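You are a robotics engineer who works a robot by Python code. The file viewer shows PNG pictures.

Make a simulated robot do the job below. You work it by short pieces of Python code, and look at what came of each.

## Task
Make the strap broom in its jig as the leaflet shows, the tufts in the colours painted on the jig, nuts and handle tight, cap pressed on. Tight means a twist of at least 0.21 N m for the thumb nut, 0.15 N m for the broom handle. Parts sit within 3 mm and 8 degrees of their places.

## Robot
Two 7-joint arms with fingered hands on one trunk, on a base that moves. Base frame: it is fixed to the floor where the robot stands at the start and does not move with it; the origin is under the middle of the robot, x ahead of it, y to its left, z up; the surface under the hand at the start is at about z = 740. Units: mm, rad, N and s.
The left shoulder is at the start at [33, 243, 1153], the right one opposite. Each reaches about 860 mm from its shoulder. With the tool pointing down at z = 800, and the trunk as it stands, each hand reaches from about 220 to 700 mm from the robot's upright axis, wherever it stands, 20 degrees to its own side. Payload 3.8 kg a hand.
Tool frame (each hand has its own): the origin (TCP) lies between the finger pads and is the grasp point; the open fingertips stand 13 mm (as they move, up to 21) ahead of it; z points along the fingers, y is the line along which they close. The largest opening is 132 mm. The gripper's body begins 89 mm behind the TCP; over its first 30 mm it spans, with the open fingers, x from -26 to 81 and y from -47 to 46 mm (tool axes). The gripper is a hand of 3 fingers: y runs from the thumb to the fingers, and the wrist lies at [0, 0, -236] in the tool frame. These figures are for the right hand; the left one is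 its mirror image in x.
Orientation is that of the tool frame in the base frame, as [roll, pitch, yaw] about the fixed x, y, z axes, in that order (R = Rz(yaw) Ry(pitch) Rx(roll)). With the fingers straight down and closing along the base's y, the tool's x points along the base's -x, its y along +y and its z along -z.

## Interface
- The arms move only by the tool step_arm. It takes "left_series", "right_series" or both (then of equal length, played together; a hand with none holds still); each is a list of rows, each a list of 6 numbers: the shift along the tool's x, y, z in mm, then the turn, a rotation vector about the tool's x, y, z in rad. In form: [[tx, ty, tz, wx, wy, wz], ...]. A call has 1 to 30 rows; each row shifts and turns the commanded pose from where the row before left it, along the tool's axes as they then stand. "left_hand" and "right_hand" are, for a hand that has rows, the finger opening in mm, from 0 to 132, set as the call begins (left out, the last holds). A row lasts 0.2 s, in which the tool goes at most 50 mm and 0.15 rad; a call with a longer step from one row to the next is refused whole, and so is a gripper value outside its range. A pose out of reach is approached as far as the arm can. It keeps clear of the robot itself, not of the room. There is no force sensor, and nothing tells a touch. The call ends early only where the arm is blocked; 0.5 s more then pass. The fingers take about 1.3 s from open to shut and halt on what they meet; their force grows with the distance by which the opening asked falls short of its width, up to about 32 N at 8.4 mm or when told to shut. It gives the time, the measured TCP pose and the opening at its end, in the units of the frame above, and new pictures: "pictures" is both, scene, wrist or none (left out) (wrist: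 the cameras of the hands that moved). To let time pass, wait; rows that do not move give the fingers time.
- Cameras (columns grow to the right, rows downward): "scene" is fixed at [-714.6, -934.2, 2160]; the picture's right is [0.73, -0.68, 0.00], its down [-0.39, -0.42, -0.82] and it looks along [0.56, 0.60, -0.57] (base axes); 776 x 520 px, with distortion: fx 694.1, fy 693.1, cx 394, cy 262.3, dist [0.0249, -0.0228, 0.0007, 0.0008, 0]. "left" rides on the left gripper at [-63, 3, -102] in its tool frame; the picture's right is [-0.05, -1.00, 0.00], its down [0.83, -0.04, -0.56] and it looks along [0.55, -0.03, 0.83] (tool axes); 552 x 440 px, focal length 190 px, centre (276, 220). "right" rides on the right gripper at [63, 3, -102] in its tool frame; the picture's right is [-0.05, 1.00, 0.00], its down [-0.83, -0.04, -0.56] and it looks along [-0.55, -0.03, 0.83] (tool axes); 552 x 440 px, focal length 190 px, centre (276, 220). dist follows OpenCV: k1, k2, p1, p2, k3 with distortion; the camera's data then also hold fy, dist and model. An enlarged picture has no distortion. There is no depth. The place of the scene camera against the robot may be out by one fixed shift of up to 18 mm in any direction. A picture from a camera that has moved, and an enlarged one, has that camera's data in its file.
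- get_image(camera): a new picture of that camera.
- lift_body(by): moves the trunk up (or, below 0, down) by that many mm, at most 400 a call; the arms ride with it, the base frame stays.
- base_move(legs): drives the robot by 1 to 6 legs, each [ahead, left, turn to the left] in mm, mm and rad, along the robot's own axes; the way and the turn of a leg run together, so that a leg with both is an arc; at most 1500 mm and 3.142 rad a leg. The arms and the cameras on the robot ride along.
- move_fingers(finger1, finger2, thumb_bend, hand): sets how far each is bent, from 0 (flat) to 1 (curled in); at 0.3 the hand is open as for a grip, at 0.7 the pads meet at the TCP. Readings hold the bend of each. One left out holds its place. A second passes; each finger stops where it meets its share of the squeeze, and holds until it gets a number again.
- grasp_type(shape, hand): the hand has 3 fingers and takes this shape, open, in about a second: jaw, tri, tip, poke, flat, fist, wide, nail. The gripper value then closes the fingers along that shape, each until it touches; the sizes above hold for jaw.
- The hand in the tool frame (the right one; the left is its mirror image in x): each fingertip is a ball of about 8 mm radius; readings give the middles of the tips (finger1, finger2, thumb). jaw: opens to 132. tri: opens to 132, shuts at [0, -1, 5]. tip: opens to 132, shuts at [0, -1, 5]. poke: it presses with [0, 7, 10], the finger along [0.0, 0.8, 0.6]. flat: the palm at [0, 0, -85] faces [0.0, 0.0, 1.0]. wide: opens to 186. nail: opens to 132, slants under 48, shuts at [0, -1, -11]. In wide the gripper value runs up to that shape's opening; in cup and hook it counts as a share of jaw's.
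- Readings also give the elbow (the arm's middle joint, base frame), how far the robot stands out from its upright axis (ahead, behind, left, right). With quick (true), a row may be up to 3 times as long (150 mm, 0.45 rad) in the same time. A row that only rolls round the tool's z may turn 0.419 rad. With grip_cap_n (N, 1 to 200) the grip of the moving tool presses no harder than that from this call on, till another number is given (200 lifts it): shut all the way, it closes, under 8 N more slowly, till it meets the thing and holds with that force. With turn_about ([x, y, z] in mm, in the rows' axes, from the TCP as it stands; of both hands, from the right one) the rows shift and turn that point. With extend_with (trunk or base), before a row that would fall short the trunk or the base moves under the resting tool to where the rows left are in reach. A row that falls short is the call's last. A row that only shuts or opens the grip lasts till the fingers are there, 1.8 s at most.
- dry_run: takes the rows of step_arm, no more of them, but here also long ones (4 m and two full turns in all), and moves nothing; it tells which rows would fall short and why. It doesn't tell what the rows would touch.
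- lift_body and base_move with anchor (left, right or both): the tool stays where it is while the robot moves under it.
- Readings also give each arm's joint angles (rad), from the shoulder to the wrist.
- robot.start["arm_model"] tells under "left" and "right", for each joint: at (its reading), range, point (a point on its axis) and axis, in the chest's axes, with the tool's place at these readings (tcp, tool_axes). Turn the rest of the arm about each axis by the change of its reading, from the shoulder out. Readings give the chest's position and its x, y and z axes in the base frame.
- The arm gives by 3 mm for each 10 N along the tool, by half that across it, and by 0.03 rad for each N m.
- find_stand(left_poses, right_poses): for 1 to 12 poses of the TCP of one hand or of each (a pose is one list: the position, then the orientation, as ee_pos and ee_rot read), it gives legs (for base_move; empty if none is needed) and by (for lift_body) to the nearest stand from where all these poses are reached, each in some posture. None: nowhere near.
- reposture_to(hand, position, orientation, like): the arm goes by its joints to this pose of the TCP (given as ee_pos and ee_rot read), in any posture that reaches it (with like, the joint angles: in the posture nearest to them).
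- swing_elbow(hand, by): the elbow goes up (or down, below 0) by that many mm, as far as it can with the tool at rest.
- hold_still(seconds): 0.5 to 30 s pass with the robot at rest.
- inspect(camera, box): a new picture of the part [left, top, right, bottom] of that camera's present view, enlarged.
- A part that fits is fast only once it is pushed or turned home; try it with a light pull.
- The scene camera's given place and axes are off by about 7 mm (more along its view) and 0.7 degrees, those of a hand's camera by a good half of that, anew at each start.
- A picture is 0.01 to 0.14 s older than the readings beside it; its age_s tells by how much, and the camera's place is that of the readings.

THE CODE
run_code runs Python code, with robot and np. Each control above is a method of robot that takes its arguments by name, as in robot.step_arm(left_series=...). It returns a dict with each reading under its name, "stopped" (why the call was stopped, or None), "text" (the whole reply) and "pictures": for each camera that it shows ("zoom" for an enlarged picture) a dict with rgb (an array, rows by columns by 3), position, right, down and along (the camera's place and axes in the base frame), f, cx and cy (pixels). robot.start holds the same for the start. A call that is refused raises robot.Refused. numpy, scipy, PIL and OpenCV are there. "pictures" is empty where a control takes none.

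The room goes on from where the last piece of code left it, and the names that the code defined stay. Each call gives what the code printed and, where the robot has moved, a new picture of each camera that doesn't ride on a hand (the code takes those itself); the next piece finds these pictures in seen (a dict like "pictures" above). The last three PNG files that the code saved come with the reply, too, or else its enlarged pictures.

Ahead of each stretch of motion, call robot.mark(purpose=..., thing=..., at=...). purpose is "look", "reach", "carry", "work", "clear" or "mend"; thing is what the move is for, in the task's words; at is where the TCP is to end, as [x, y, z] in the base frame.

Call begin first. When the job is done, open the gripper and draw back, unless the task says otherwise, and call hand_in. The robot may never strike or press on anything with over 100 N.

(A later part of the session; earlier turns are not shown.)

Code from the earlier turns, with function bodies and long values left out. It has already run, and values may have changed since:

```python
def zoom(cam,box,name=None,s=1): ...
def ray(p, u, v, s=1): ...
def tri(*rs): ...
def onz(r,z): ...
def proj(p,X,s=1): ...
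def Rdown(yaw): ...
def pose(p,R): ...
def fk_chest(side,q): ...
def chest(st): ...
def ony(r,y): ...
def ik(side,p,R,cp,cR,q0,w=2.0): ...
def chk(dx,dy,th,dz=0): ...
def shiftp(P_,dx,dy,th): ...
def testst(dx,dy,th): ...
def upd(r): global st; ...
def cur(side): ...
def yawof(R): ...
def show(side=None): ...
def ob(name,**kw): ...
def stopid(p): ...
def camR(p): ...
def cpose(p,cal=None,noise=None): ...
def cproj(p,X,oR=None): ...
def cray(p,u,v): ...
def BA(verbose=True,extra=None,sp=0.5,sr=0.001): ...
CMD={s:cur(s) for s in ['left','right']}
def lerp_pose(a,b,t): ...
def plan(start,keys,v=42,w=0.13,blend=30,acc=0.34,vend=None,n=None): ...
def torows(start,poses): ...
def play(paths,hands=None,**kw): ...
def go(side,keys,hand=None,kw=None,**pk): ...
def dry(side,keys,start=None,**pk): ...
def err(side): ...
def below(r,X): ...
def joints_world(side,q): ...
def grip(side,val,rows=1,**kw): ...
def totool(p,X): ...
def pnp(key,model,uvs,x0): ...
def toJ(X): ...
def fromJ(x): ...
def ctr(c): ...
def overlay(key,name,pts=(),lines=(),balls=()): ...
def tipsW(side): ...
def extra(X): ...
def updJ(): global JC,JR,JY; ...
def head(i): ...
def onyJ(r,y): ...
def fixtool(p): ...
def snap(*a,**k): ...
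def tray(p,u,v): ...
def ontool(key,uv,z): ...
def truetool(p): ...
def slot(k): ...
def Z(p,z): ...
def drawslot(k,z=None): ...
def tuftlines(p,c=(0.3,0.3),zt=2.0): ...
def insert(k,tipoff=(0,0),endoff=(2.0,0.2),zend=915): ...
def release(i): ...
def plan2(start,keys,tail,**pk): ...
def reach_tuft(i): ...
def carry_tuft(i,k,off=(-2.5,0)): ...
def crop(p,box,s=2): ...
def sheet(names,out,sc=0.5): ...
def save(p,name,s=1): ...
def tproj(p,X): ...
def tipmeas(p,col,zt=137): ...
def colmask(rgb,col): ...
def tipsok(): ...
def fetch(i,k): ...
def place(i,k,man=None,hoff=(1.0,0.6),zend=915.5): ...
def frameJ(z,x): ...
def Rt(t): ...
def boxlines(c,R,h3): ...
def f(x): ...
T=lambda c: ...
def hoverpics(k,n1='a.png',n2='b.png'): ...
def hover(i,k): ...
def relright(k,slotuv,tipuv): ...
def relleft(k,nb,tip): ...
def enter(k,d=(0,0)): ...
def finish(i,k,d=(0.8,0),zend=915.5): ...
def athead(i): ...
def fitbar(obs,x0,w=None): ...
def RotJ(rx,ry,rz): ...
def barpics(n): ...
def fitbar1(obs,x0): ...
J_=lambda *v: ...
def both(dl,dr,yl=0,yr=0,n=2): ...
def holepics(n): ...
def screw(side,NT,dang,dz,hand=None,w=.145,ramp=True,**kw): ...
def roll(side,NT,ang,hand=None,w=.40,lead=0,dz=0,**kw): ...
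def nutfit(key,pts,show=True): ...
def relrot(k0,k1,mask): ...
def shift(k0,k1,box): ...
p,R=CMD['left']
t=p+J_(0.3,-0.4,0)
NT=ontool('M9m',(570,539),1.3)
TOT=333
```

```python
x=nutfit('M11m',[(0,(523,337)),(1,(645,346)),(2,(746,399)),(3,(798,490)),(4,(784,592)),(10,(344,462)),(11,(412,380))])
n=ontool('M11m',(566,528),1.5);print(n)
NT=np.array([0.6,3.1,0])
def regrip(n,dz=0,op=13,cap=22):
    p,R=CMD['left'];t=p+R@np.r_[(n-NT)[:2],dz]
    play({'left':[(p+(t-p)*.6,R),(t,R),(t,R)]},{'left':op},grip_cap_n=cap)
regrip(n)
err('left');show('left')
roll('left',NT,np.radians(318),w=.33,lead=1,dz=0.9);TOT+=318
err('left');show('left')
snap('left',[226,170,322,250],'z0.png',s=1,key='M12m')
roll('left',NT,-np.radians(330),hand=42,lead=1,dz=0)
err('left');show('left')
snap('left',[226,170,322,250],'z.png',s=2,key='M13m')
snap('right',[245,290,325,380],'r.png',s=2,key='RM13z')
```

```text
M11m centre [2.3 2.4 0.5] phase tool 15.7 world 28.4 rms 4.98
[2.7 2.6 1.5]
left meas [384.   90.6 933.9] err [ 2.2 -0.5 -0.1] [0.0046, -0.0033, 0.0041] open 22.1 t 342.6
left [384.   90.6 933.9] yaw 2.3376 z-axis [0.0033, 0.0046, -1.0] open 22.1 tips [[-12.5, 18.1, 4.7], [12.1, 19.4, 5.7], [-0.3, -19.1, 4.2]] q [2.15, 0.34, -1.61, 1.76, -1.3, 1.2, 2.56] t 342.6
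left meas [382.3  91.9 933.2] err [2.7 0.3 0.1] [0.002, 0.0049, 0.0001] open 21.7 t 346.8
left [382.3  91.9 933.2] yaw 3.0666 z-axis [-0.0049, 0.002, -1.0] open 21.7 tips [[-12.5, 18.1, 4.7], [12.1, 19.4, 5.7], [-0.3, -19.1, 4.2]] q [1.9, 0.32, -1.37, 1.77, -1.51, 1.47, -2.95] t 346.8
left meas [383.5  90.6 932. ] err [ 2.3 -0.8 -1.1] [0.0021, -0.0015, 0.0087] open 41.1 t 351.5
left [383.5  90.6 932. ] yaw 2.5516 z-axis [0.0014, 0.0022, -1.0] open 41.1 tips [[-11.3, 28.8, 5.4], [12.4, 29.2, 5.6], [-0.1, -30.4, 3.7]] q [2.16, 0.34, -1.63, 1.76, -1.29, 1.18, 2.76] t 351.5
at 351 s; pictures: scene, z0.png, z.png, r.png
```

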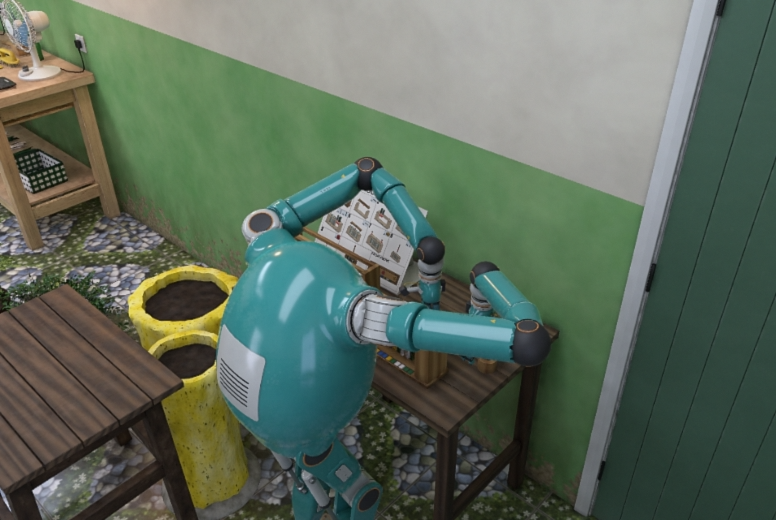

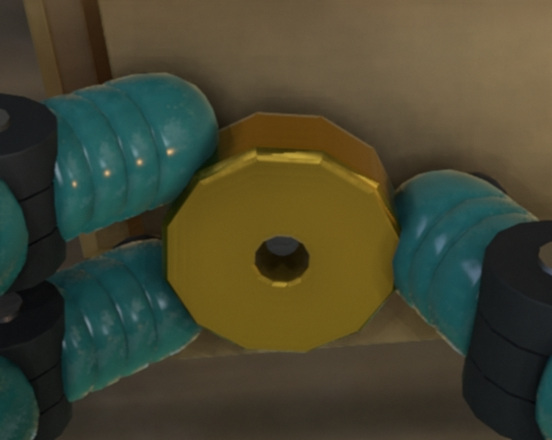

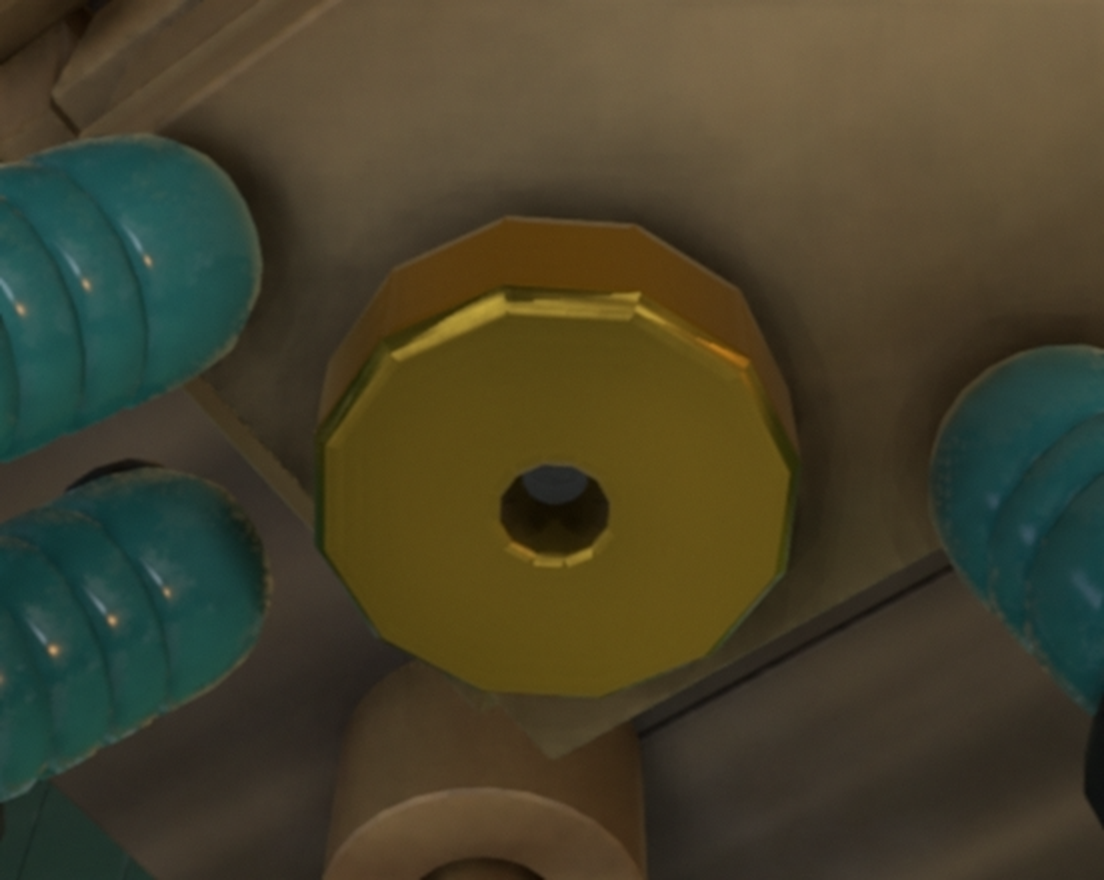

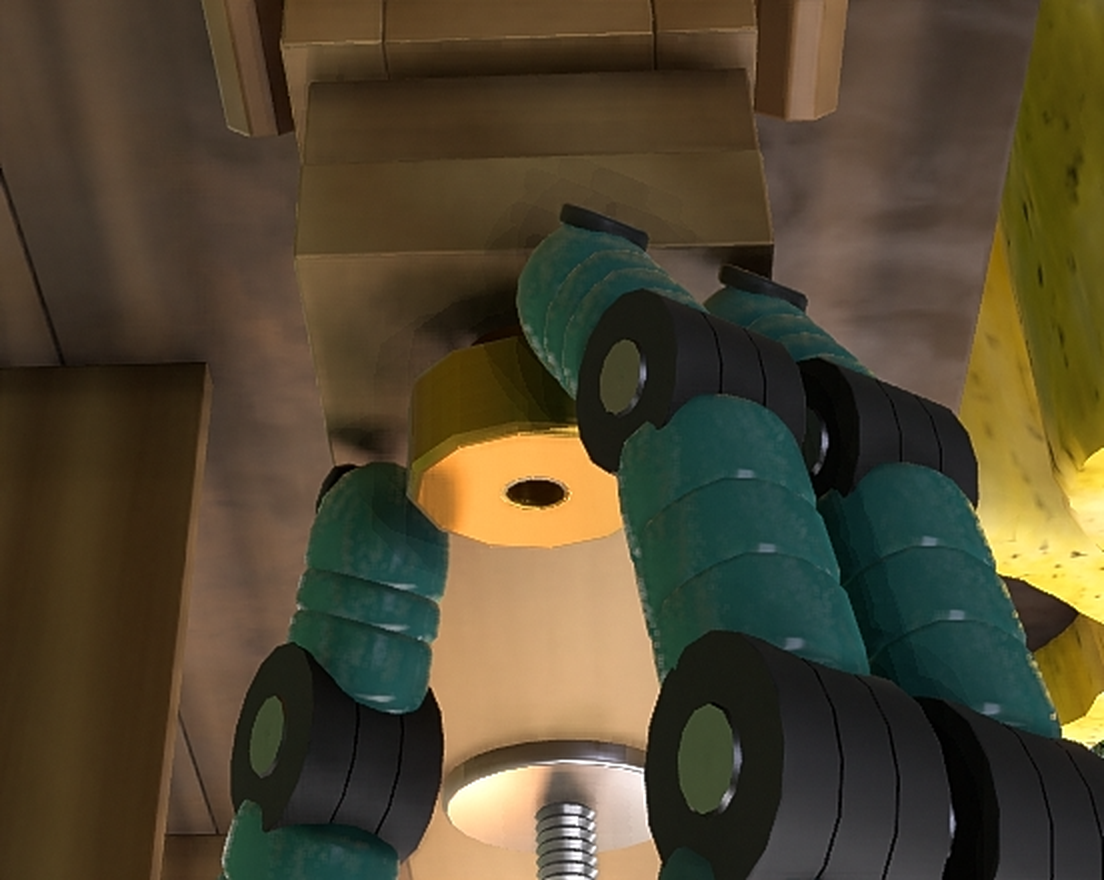

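```python
x=nutfit('M13m',[(0,(507,314)),(1,(634,321)),(2,(738,373)),(3,(789,468)),(4,(779,570)),(10,(327,445)),(11,(395,361))])
n=ontool('M13m',(554,510),x[2]);print(n)
regrip(n,dz=-0.3)
err('left')
roll('left',NT,np.radians(330),w=.33,lead=1,dz=0.9);TOT+=330
err('left');show('left')
snap('left',[226,170,322,250],'z0.png',s=1,key='M14m')
roll('left',NT,-np.radians(330),hand=42,lead=1,dz=-0.8)
err('left');show('left')
snap('left',[226,170,322,250],'z.png',s=2,key='M15m')
snap('right',[245,290,325,380],'r.png',s=2,key='RM15z')
```

```text
M13m centre [ 0.1  3.2 -0.8] phase tool 14.8 world 11.4 rms 5.01
[-0.1  3.5 -0.8]
left meas [383.   90.  932.6] err [ 2.6 -1.5 -0.8] [0.0033, 0.0002, 0.0057] open 22.6 t 353.6
left meas [381.6  91.  932.5] err [ 2.8 -0.7  0. ] [0.0017, 0.0009, 0.0051] open 22.5 t 357.9
left [381.6  91.  932.5] yaw 3.0716 z-axis [-0.0009, 0.0017, -1.0] open 22.5 tips [[-12.4, 18.8, 5.2], [12.4, 17.9, 4.4], [-0.1, -17.7, 2.9]] q [1.91, 0.32, -1.37, 1.77, -1.51, 1.46, -2.94] t 357.9
left meas [383.4  91.5 933.8] err [3.  0.  0.5] [0.0035, -0.0012, 0.0047] open 42.1 t 363.2
left [383.4  91.5 933.8] yaw 2.5476 z-axis [0.0012, 0.0035, -1.0] open 42.1 tips [[-12.1, 29.4, 7.1], [12.0, 28.5, 4.2], [0.7, -29.9, 4.4]] q [2.15, 0.34, -1.61, 1.77, -1.3, 1.2, 2.77] t 363.2
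at 363 s; pictures: scene, z0.png, z.png, r.png
```

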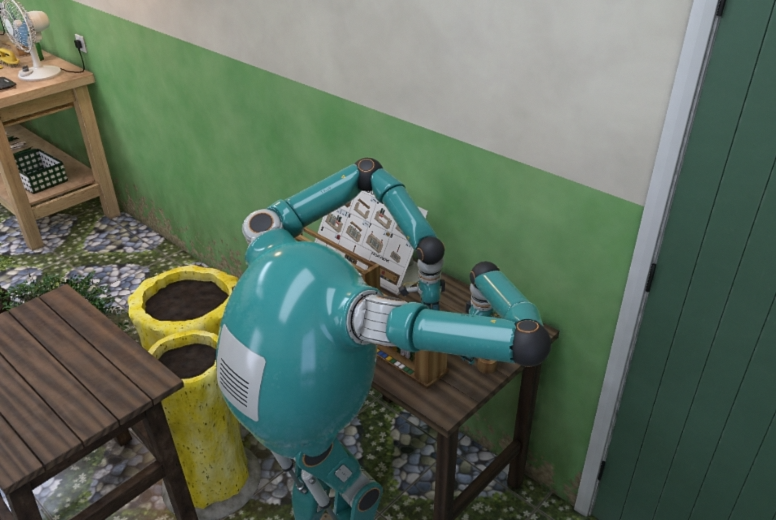

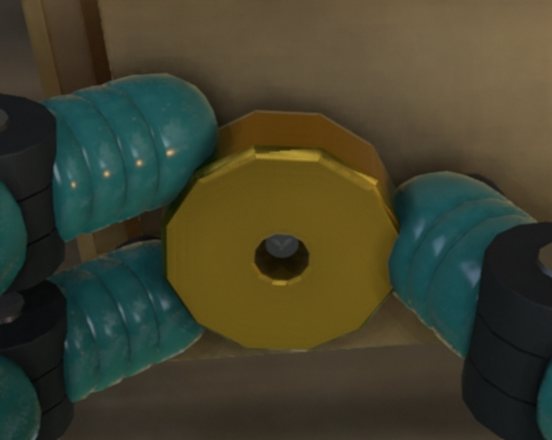

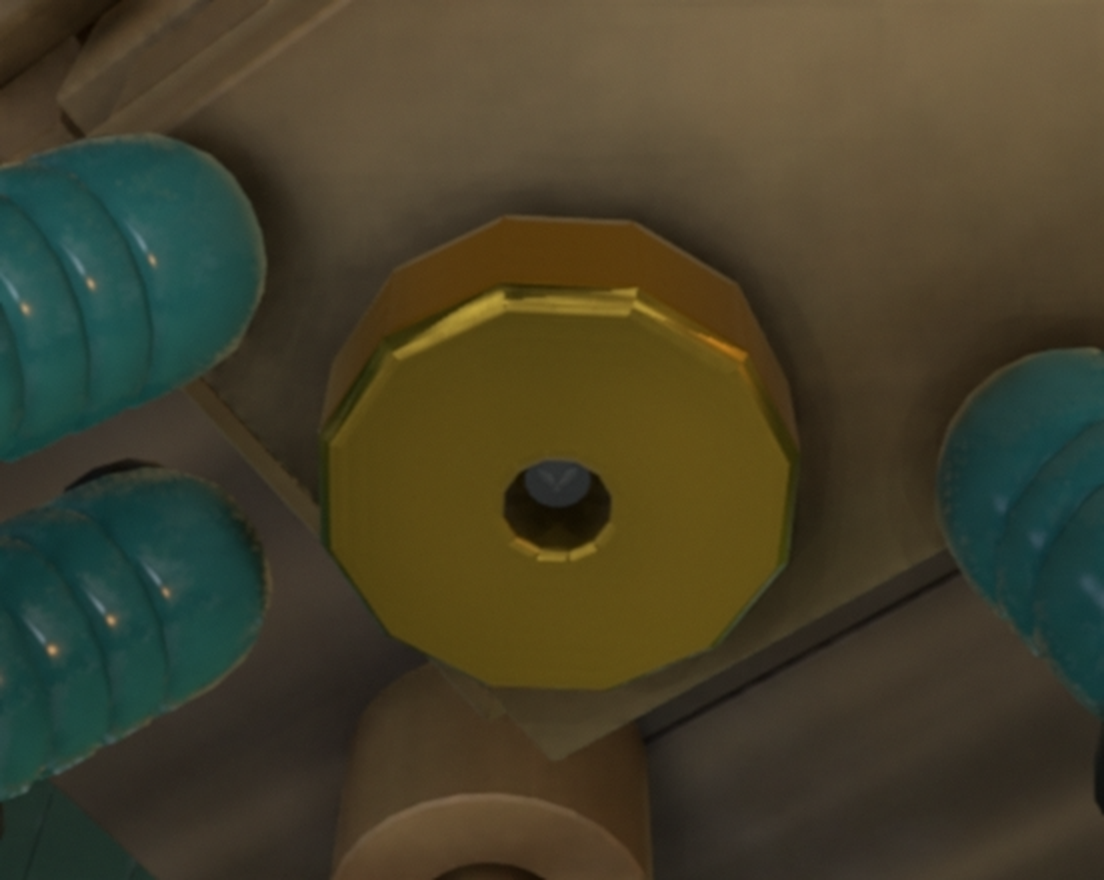

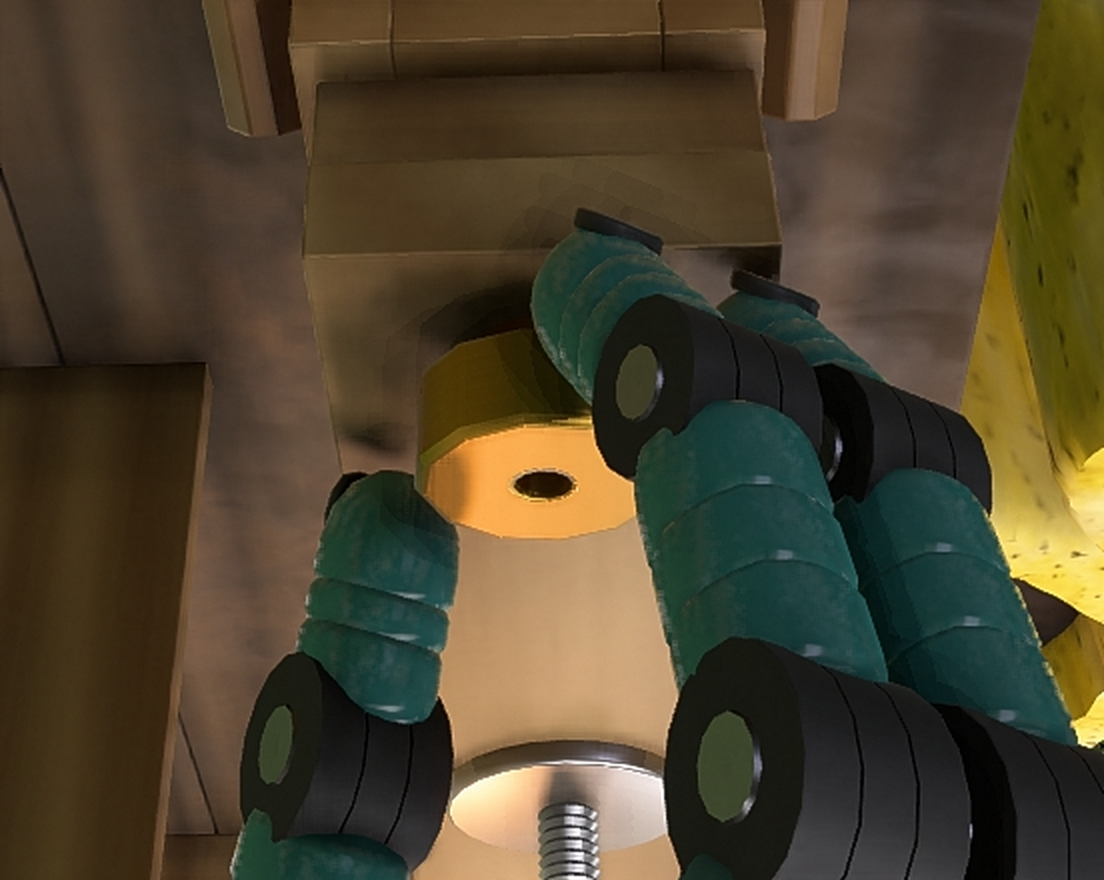

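```python
x=nutfit('M15m',[(0,(506,311)),(1,(631,316)),(2,(735,367)),(3,(789,461)),(4,(780,562)),(10,(332,442)),(11,(397,359))])
n=ontool('M15m',(557,505),x[2]);print(n)
regrip(n,dz=0.5)
err('left')
roll('left',NT,np.radians(330),w=.33,lead=1,dz=0.9);TOT+=330
err('left');show('left')
snap('left',[226,170,322,250],'z0.png',s=1,key='M16m')
roll('left',NT,-np.radians(335),hand=42,lead=1,dz=-1.0)
err('left');show('left')
snap('left',[226,170,322,250],'z.png',s=2,key='M17m')
snap('right',[245,290,325,380],'r.png',s=2,key='RM17z')
```

```text
M15m centre [0.6 3.  0.6] phase tool 14.0 world 12.0 rms 4.77
[0.4 3.3 0.6]
left meas [383.9  91.4 933.3] err [ 3.7 -0.   0.5] [0.0019, -0.0001, 0.0047] open 20.6 t 364.6
left meas [380.9  91.8 931.3] err [ 2.3  0.1 -0.6] [0.0019, 0.0039, 0.0081] open 21.2 t 369.1
left [380.9  91.8 931.3] yaw 3.0746 z-axis [-0.0039, 0.0019, -1.0] open 21.2 tips [[-11.8, 17.5, 4.8], [11.0, 17.7, 5.0], [0.1, -17.6, 2.5]] q [1.91, 0.32, -1.38, 1.77, -1.5, 1.46, -2.94] t 369.1
left meas [383.3  91.1 934. ] err [ 3.4 -0.4  1.1] [0.0031, -0.0018, 0.0044] open 41.2 t 372.9
left [383.3  91.1 934. ] yaw 2.6346 z-axis [0.0017, 0.0031, -1.0] open 41.2 tips [[-12.1, 29.2, 4.5], [12.1, 29.0, 5.3], [-0.1, -29.1, 4.2]] q [2.16, 0.34, -1.62, 1.77, -1.29, 1.19, 2.85] t 372.9
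at 373 s; pictures: scene, z0.png, z.png, r.png
```

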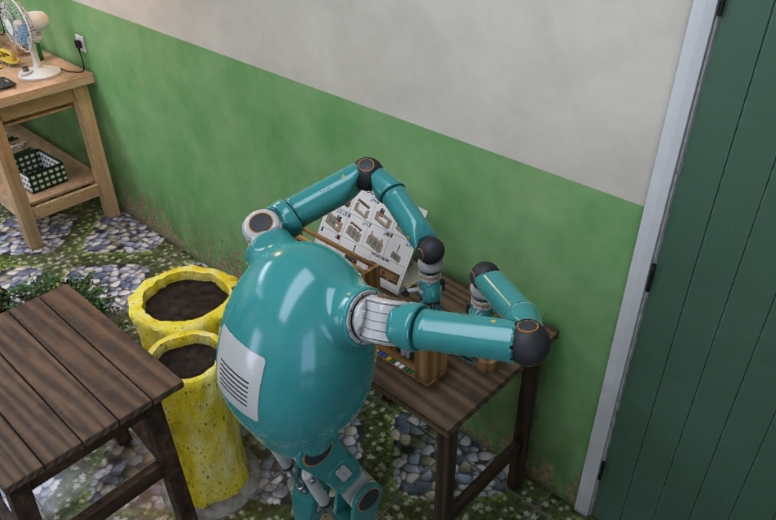

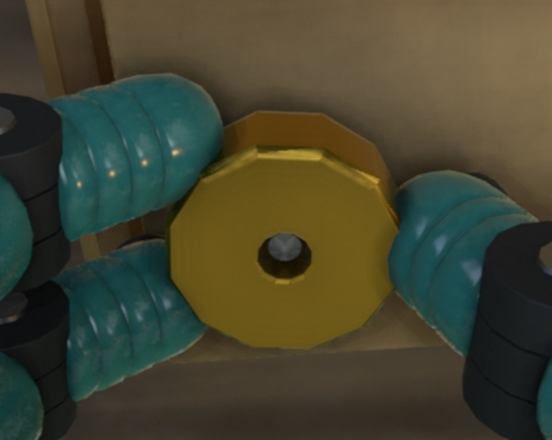

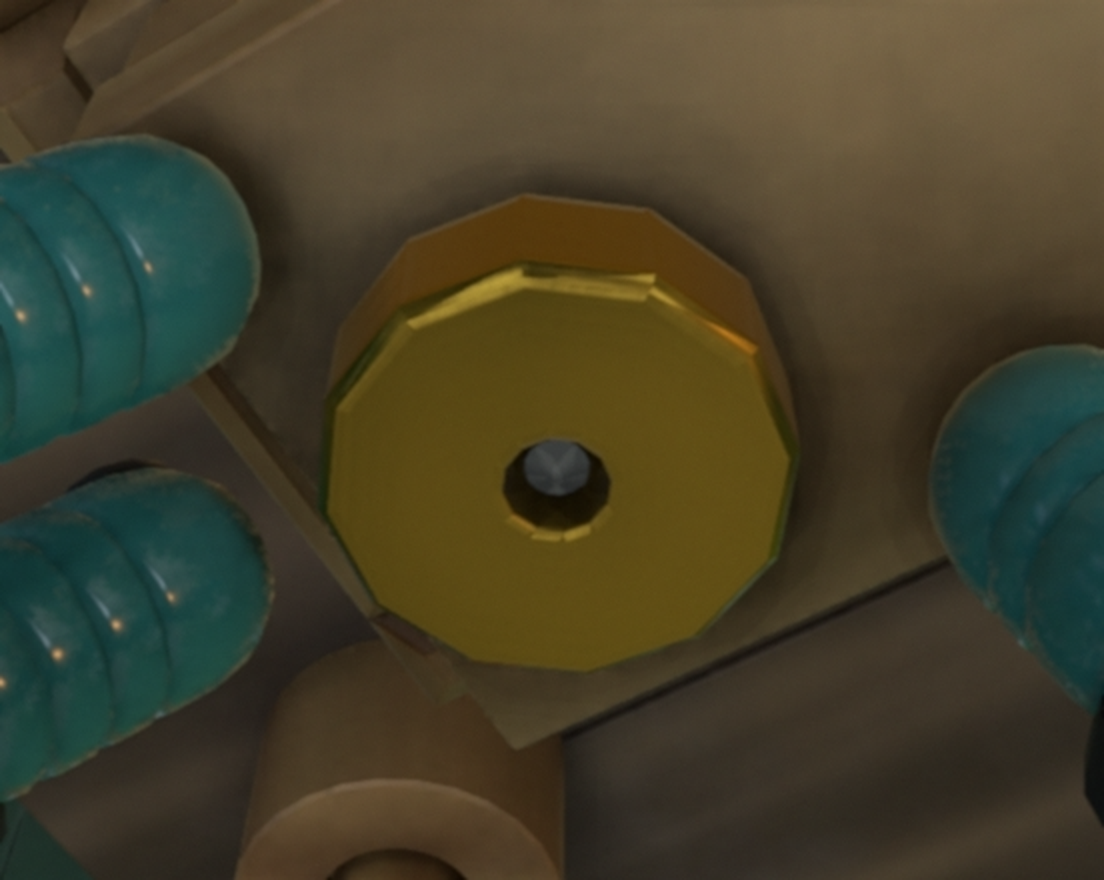

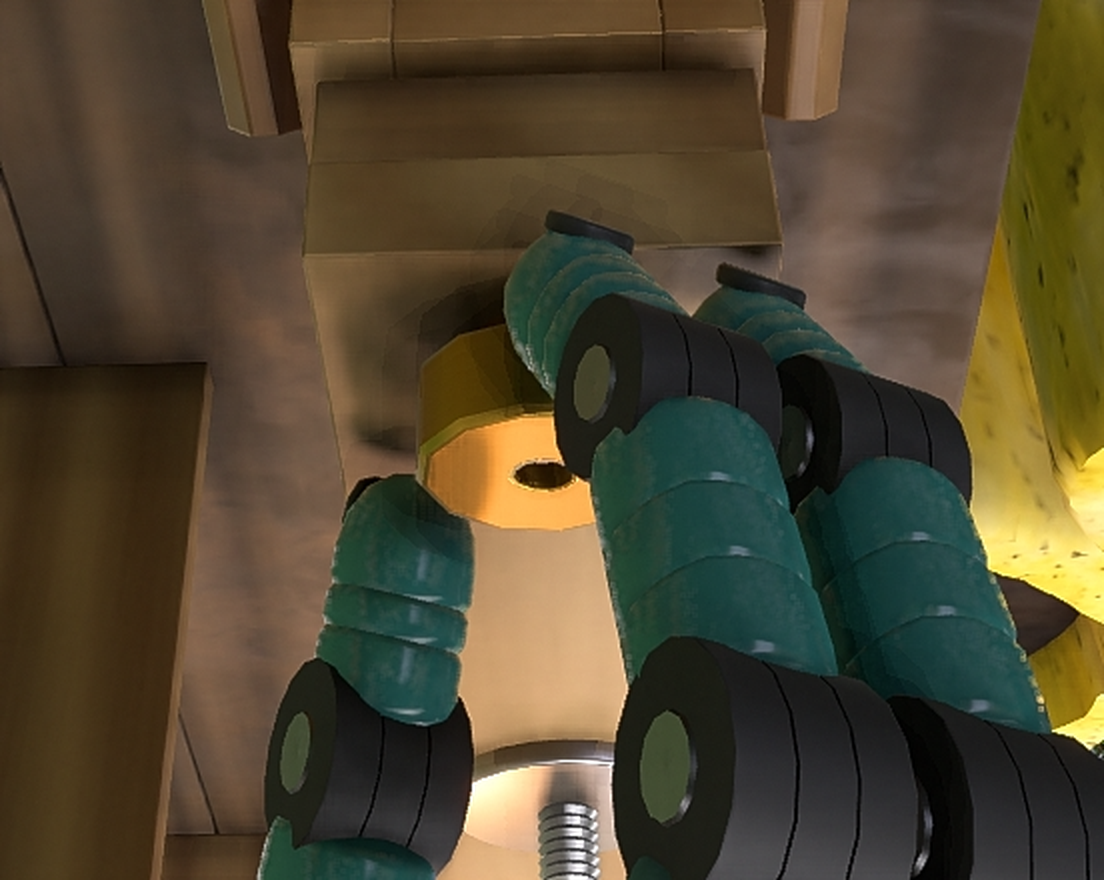

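```python
x=nutfit('M17m',[(0,(524,289)),(1,(646,302)),(2,(745,359)),(3,(788,457)),(4,(770,555)),(10,(339,408)),(11,(412,330))])
n=ontool('M17m',(556,484),x[2]);print(n)
NT=np.array([1.0,3.1,0])
regrip(n,dz=0.9)
err('left');show('left')
snap('left',[226,170,322,250],'z0.png',s=2,key='M18m')
roll('left',NT,np.radians(190),w=.24,lead=1,dz=0.5);TOT+=190
err('left');show('left')
snap('left',[226,170,322,250],'z.png',s=2,key='M19m')
snap('right',[245,290,325,380],'r.png',s=2,key='RM19z')
```

```text
M17m centre [0.3 3.1 2.5] phase tool 18.4 world 12.7 rms 4.61
[0.1 3.4 2.5]
left meas [383.8  91.4 932.2] err [ 4.8 -0.3  0.2] [0.0031, -0.0018, 0.0004] open 23.3 t 374.2
left [383.8  91.4 932.2] yaw 2.6306 z-axis [0.0018, 0.0031, -1.0] open 23.3 tips [[-11.8, 19.4, 4.8], [12.0, 19.5, 5.2], [0.3, -17.6, 2.7]] q [2.16, 0.34, -1.62, 1.77, -1.3, 1.19, 2.85] t 374.2
left meas [380.   86.6 931.5] err [2.8 1.1 0. ] [0.0075, 0.0004, 0.0083] open 22.8 t 377.8
left [380.   86.6 931.5] yaw -0.6776 z-axis [-0.0004, 0.0075, -1.0] open 22.8 tips [[-11.8, 19.4, 4.8], [12.0, 19.5, 5.2], [0.3, -17.6, 2.7]] q [1.98, 0.31, -1.44, 1.75, -1.45, 1.4, -0.41] t 377.8
at 378 s; pictures: scene, z0.png, z.png, r.png
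```

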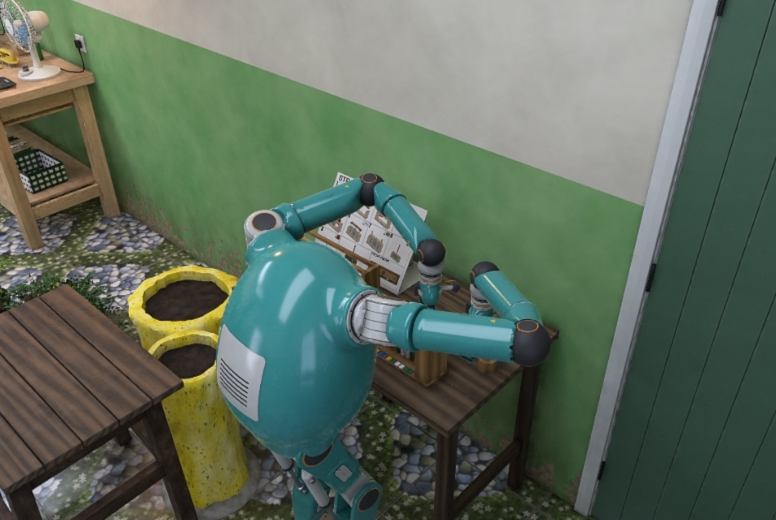

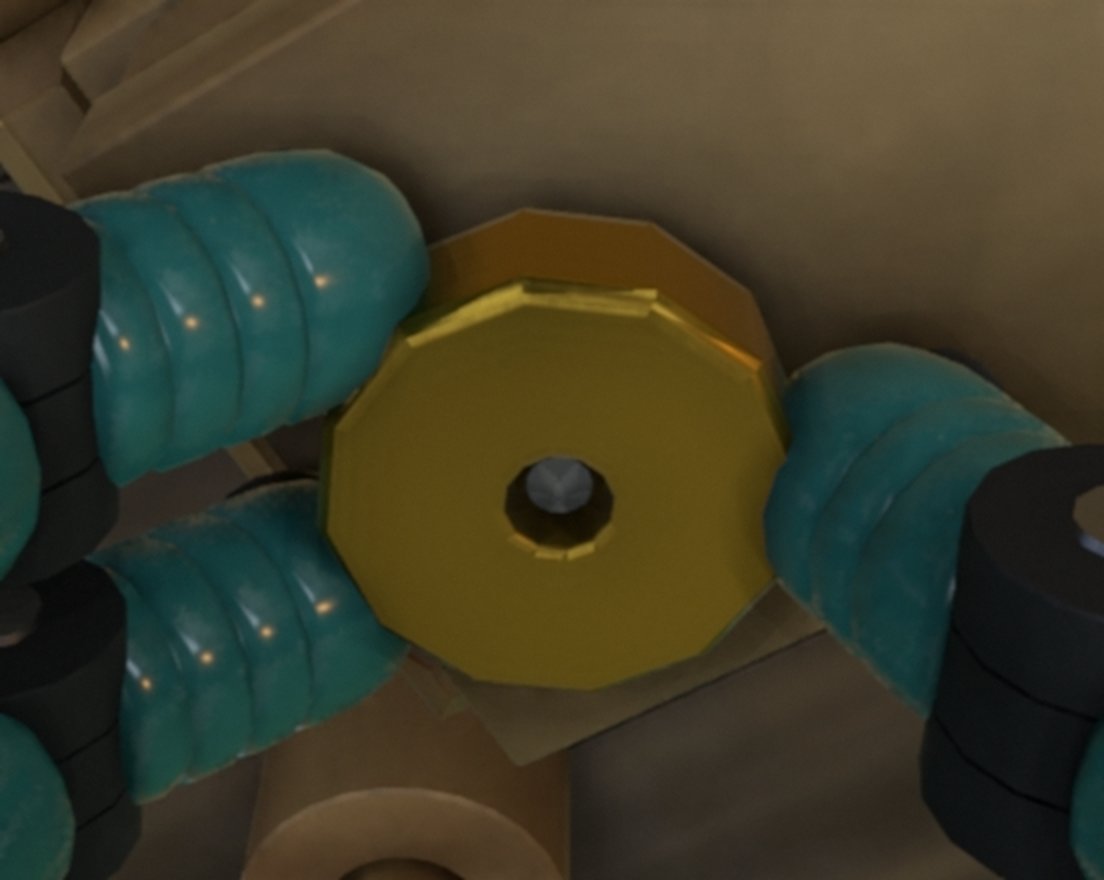

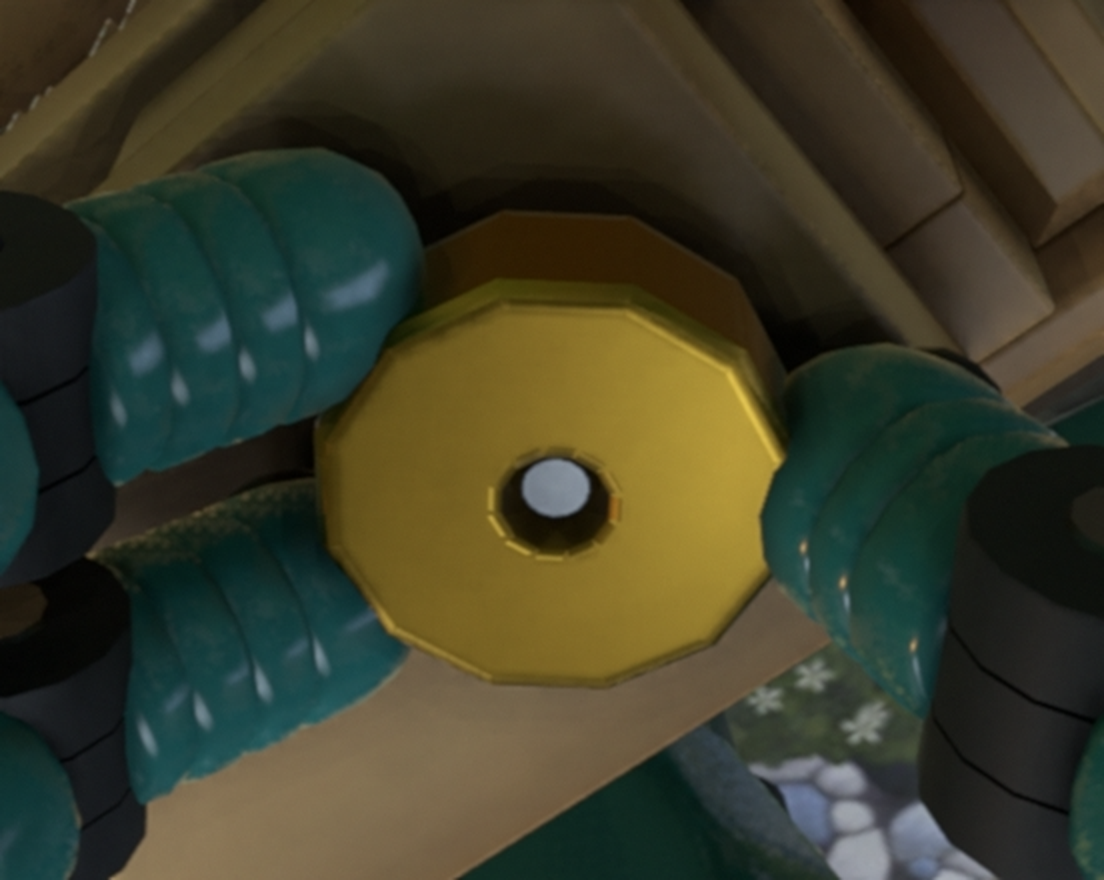

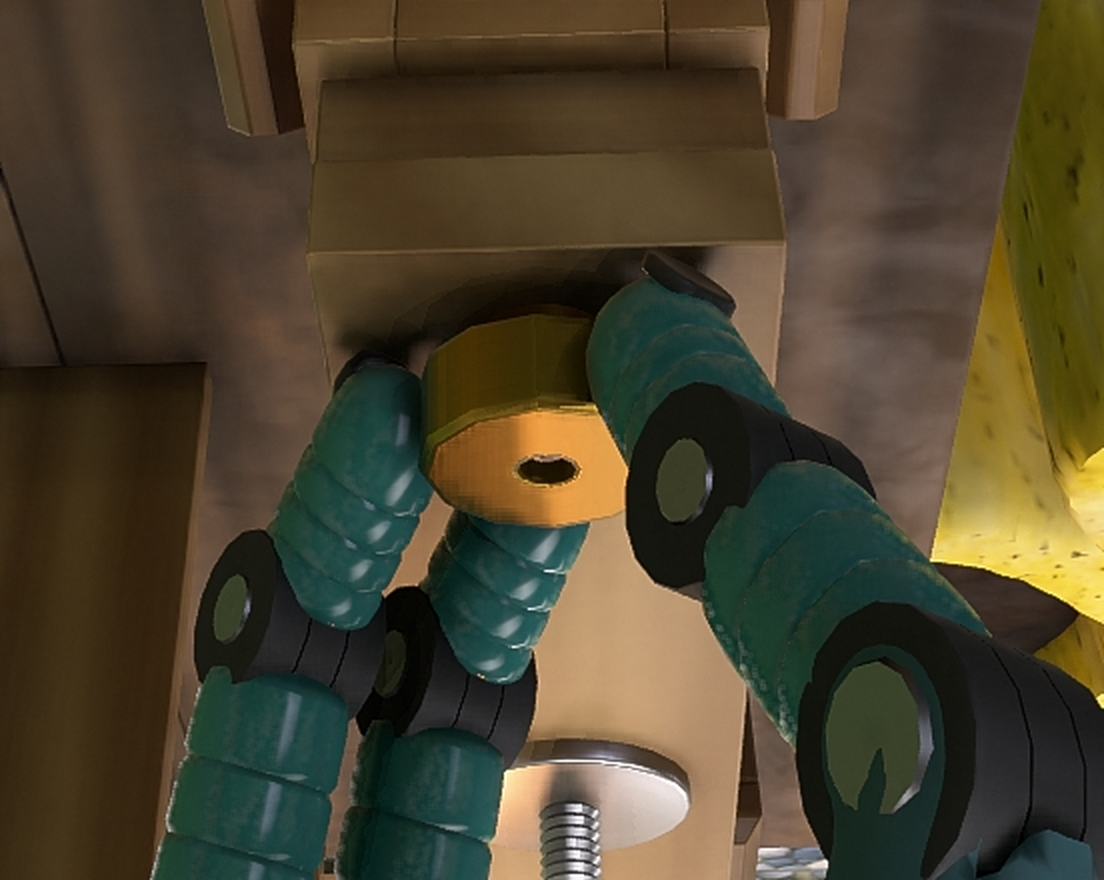

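```python
roll('left',NT,np.radians(55),w=.17);TOT+=55
err('left');show('left')
snap('left',[226,170,322,250],'z0.png',s=2,key='M20m')
e=cur('left')[0]-CMD['left'][0]-[3,0,0]
if np.linalg.norm(e)<3:
    try: roll('left',NT,np.radians(22),w=.15)
    except RuntimeError as ex: print(ex)
    TOT+=22
    err('left');show('left')
    snap('left',[226,170,322,250],'z.png',s=2,key='M21m')
snap('right',[245,290,325,380],'r.png',s=2,key='RM21z')
```

```text
left meas [379.   88.6 932.4] err [3.8 0.8 0.9] [0.0014, -0.0087, 0.0103] open 22.8 t 379.5
left [379.   88.6 932.4] yaw -1.6356 z-axis [0.0087, 0.0014, -1.0] open 22.8 tips [[-11.8, 19.4, 4.8], [11.9, 18.4, 5.2], [0.3, -17.6, 2.7]] q [1.96, 0.32, -1.42, 1.77, -1.48, 1.42, -1.35] t 379.5
left meas [379.9  90.5 932.3] err [4.8 1.5 0.8] [0.0007, -0.0077, 0.0162] open 22.8 t 380.7
left [379.9  90.5 932.3] yaw -2.0136 z-axis [0.0077, 0.0008, -1.0] open 22.8 tips [[-12.1, 20.7, 4.7], [11.9, 18.4, 5.2], [0.3, -17.6, 2.7]] q [1.95, 0.32, -1.4, 1.78, -1.49, 1.43, -1.73] t 380.7
at 381 s; pictures: scene, z0.png, z.png, r.png
```

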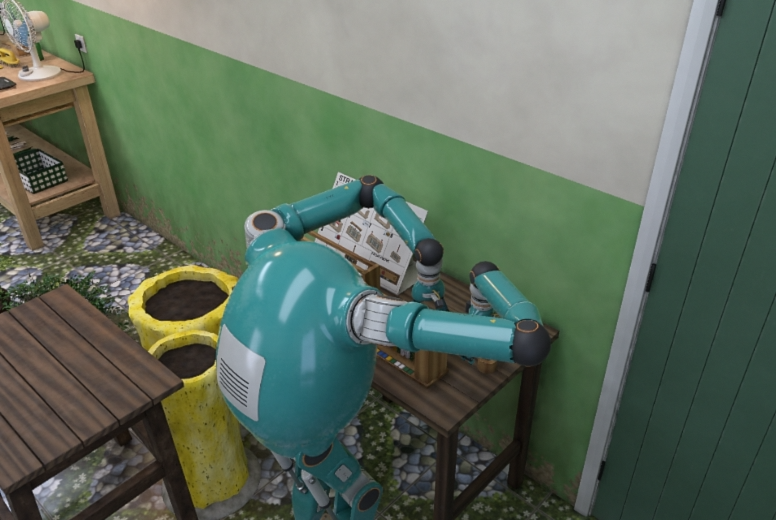

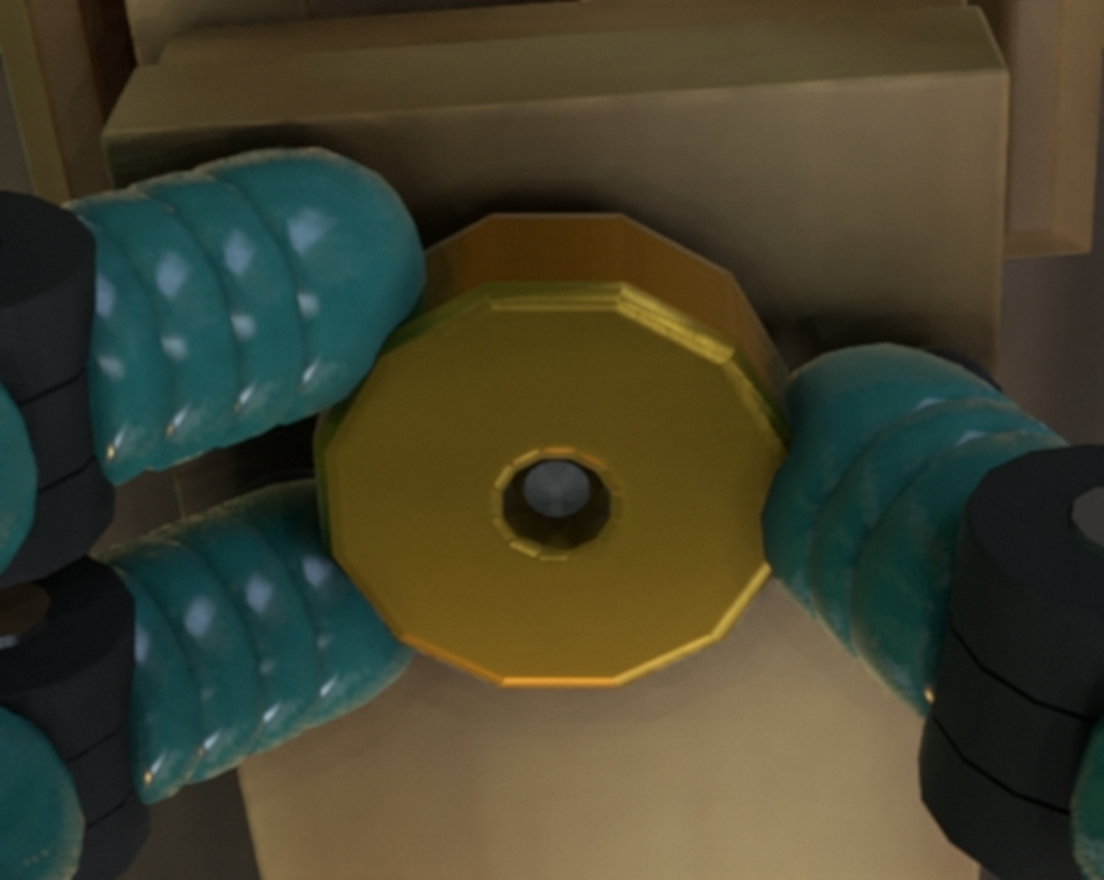

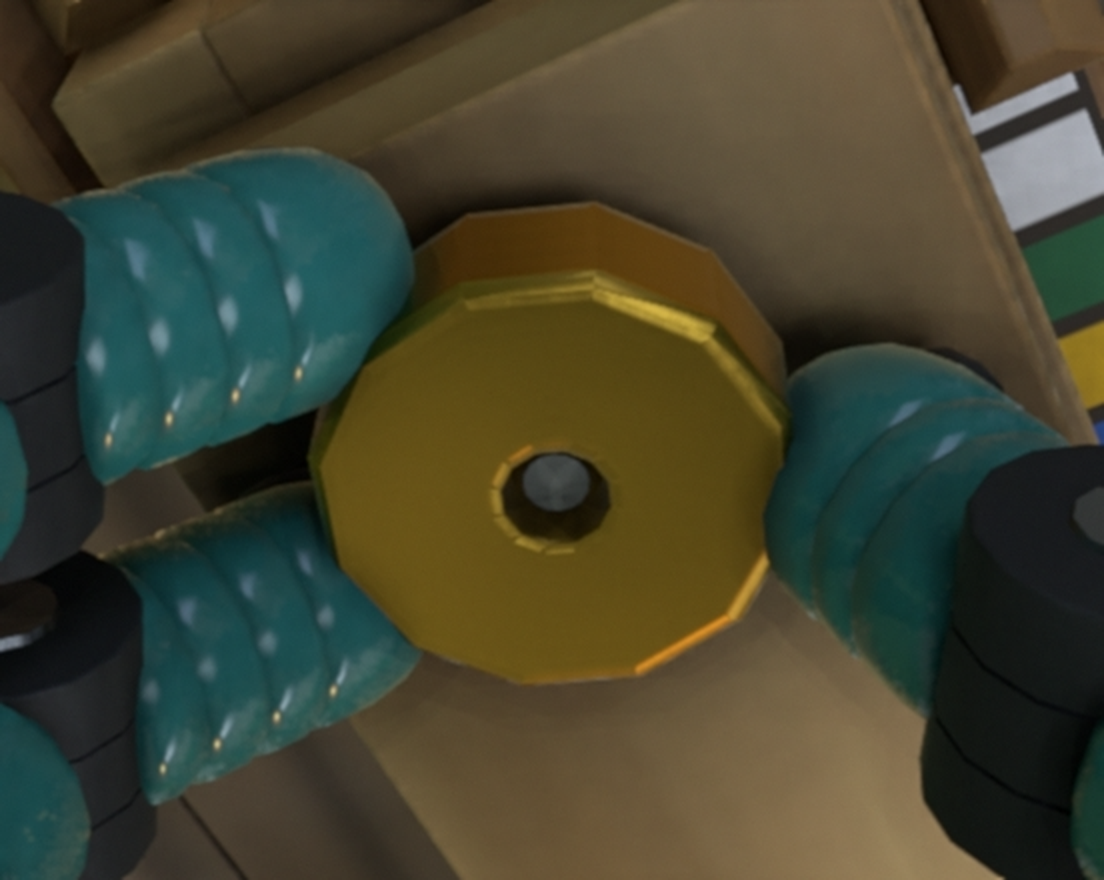

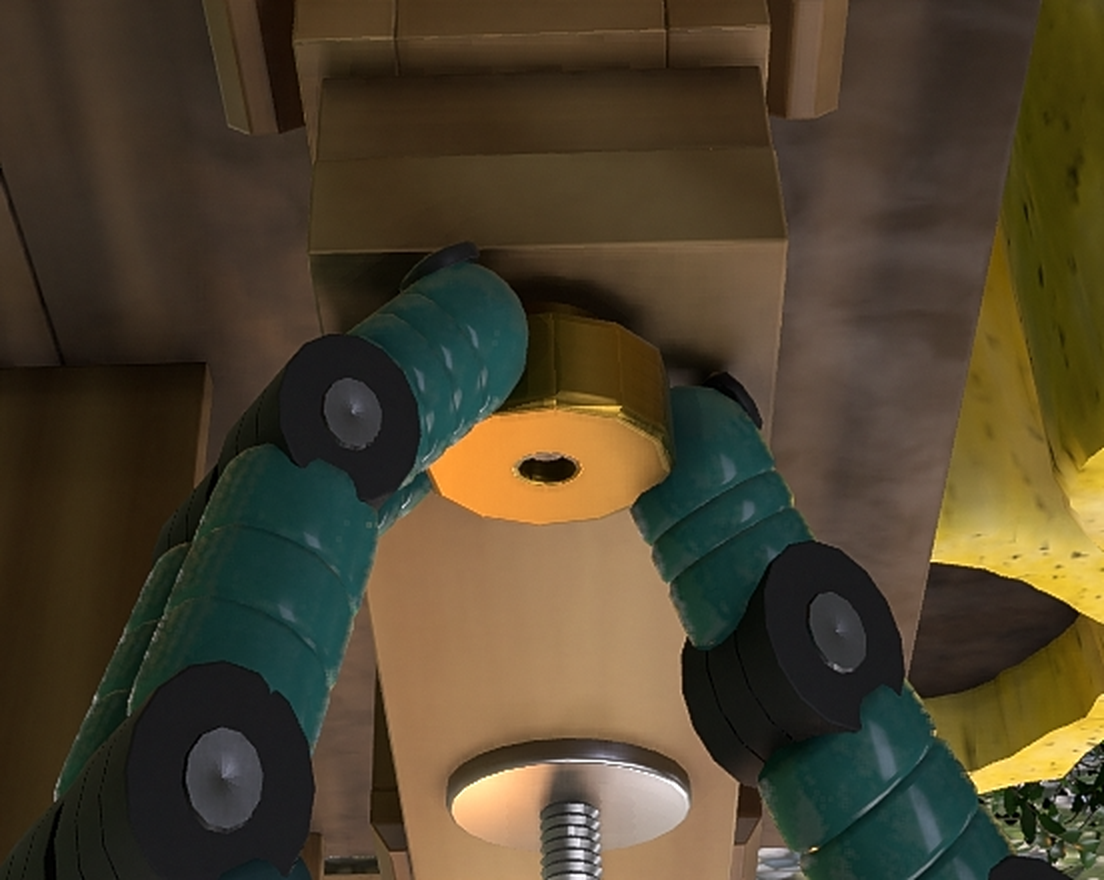

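```python
try: roll('left',NT,np.radians(15),w=.15)
except RuntimeError as ex: print(ex)
err('left');show('left')
snap('left',[226,170,322,250],'z.png',s=2,key='M22m')
snap('left',None,'l.png',s=2,key='M22')
snap('right',[245,290,325,380],'r.png',s=2,key='RM22z')
```

```text
t: 381.6
left_ee_pos: [381.2, 91.5, 932.3]
left_ee_rot: [3.134, -0.006, 0.857]
left_opening: 21.6
left_shape: jaw
left_bend: [0.64, 0.67, 0.64]
left_fingertips: [[-12.4, 18.0, 5.1], [11.9, 14.1, 4.7], [0.3, -16.4, 1.2]]
left_joint angles: [1.936, 0.323, -1.395, 1.782, -1.499, 1.442, -1.998]
left_elbow: [434.0, 383.0, 1203.6]
right_ee_pos: [396.4, -80.7, 936.1]
right_ee_rot: [3.14, 0.001, -1.495]
right_opening: 76.0
right_shape: jaw
right_bend: [0.47, 0.47, 0.47]
right_fingertips: [[11.7, 46.3, 4.8], [-13.0, 46.0, 4.9], [0.3, -47.3, 3.3]]
right_joint angles: [1.297, 1.614, -1.023, 2.374, 1.653, -1.435, -2.124]
right_elbow: [235.1, -328.7, 1210.0]
left joints allow a turn about the tool's z of: [0.873, -5.061]
trunk travel left (down, up): [-454.0, 28.0]
robot x, y, heading: [61.7, 205.6, -0.002]
stands out: [432.0, 280.0, 307.0, 604.0]
chest position: [71.9, 204.5, 1158.4]
chest axes: [[0.9685, -0.0001, -0.2489], [-0.0001, 1.0, -0.0006], [0.2489, 0.0006, 0.9685]]
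roll fell short 6.1 0.012
left meas [381.2  91.5 932.3] err [5.8 1.7 0.8] [-0.0005, -0.0097, 0.007] open 21.6 t 381.6
left [381.2  91.5 932.3] yaw -2.2846 z-axis [0.0097, -0.0004, -1.0] open 21.6 tips [[-12.4, 18.0, 5.1], [11.9, 14.1, 4.7], [0.3, -16.4, 1.2]] q [1.94, 0.32, -1.4, 1.78, -1.5, 1.44, -2.0] t 381.6
at 382 s; pictures: scene, z.png, l.png, r.png
```

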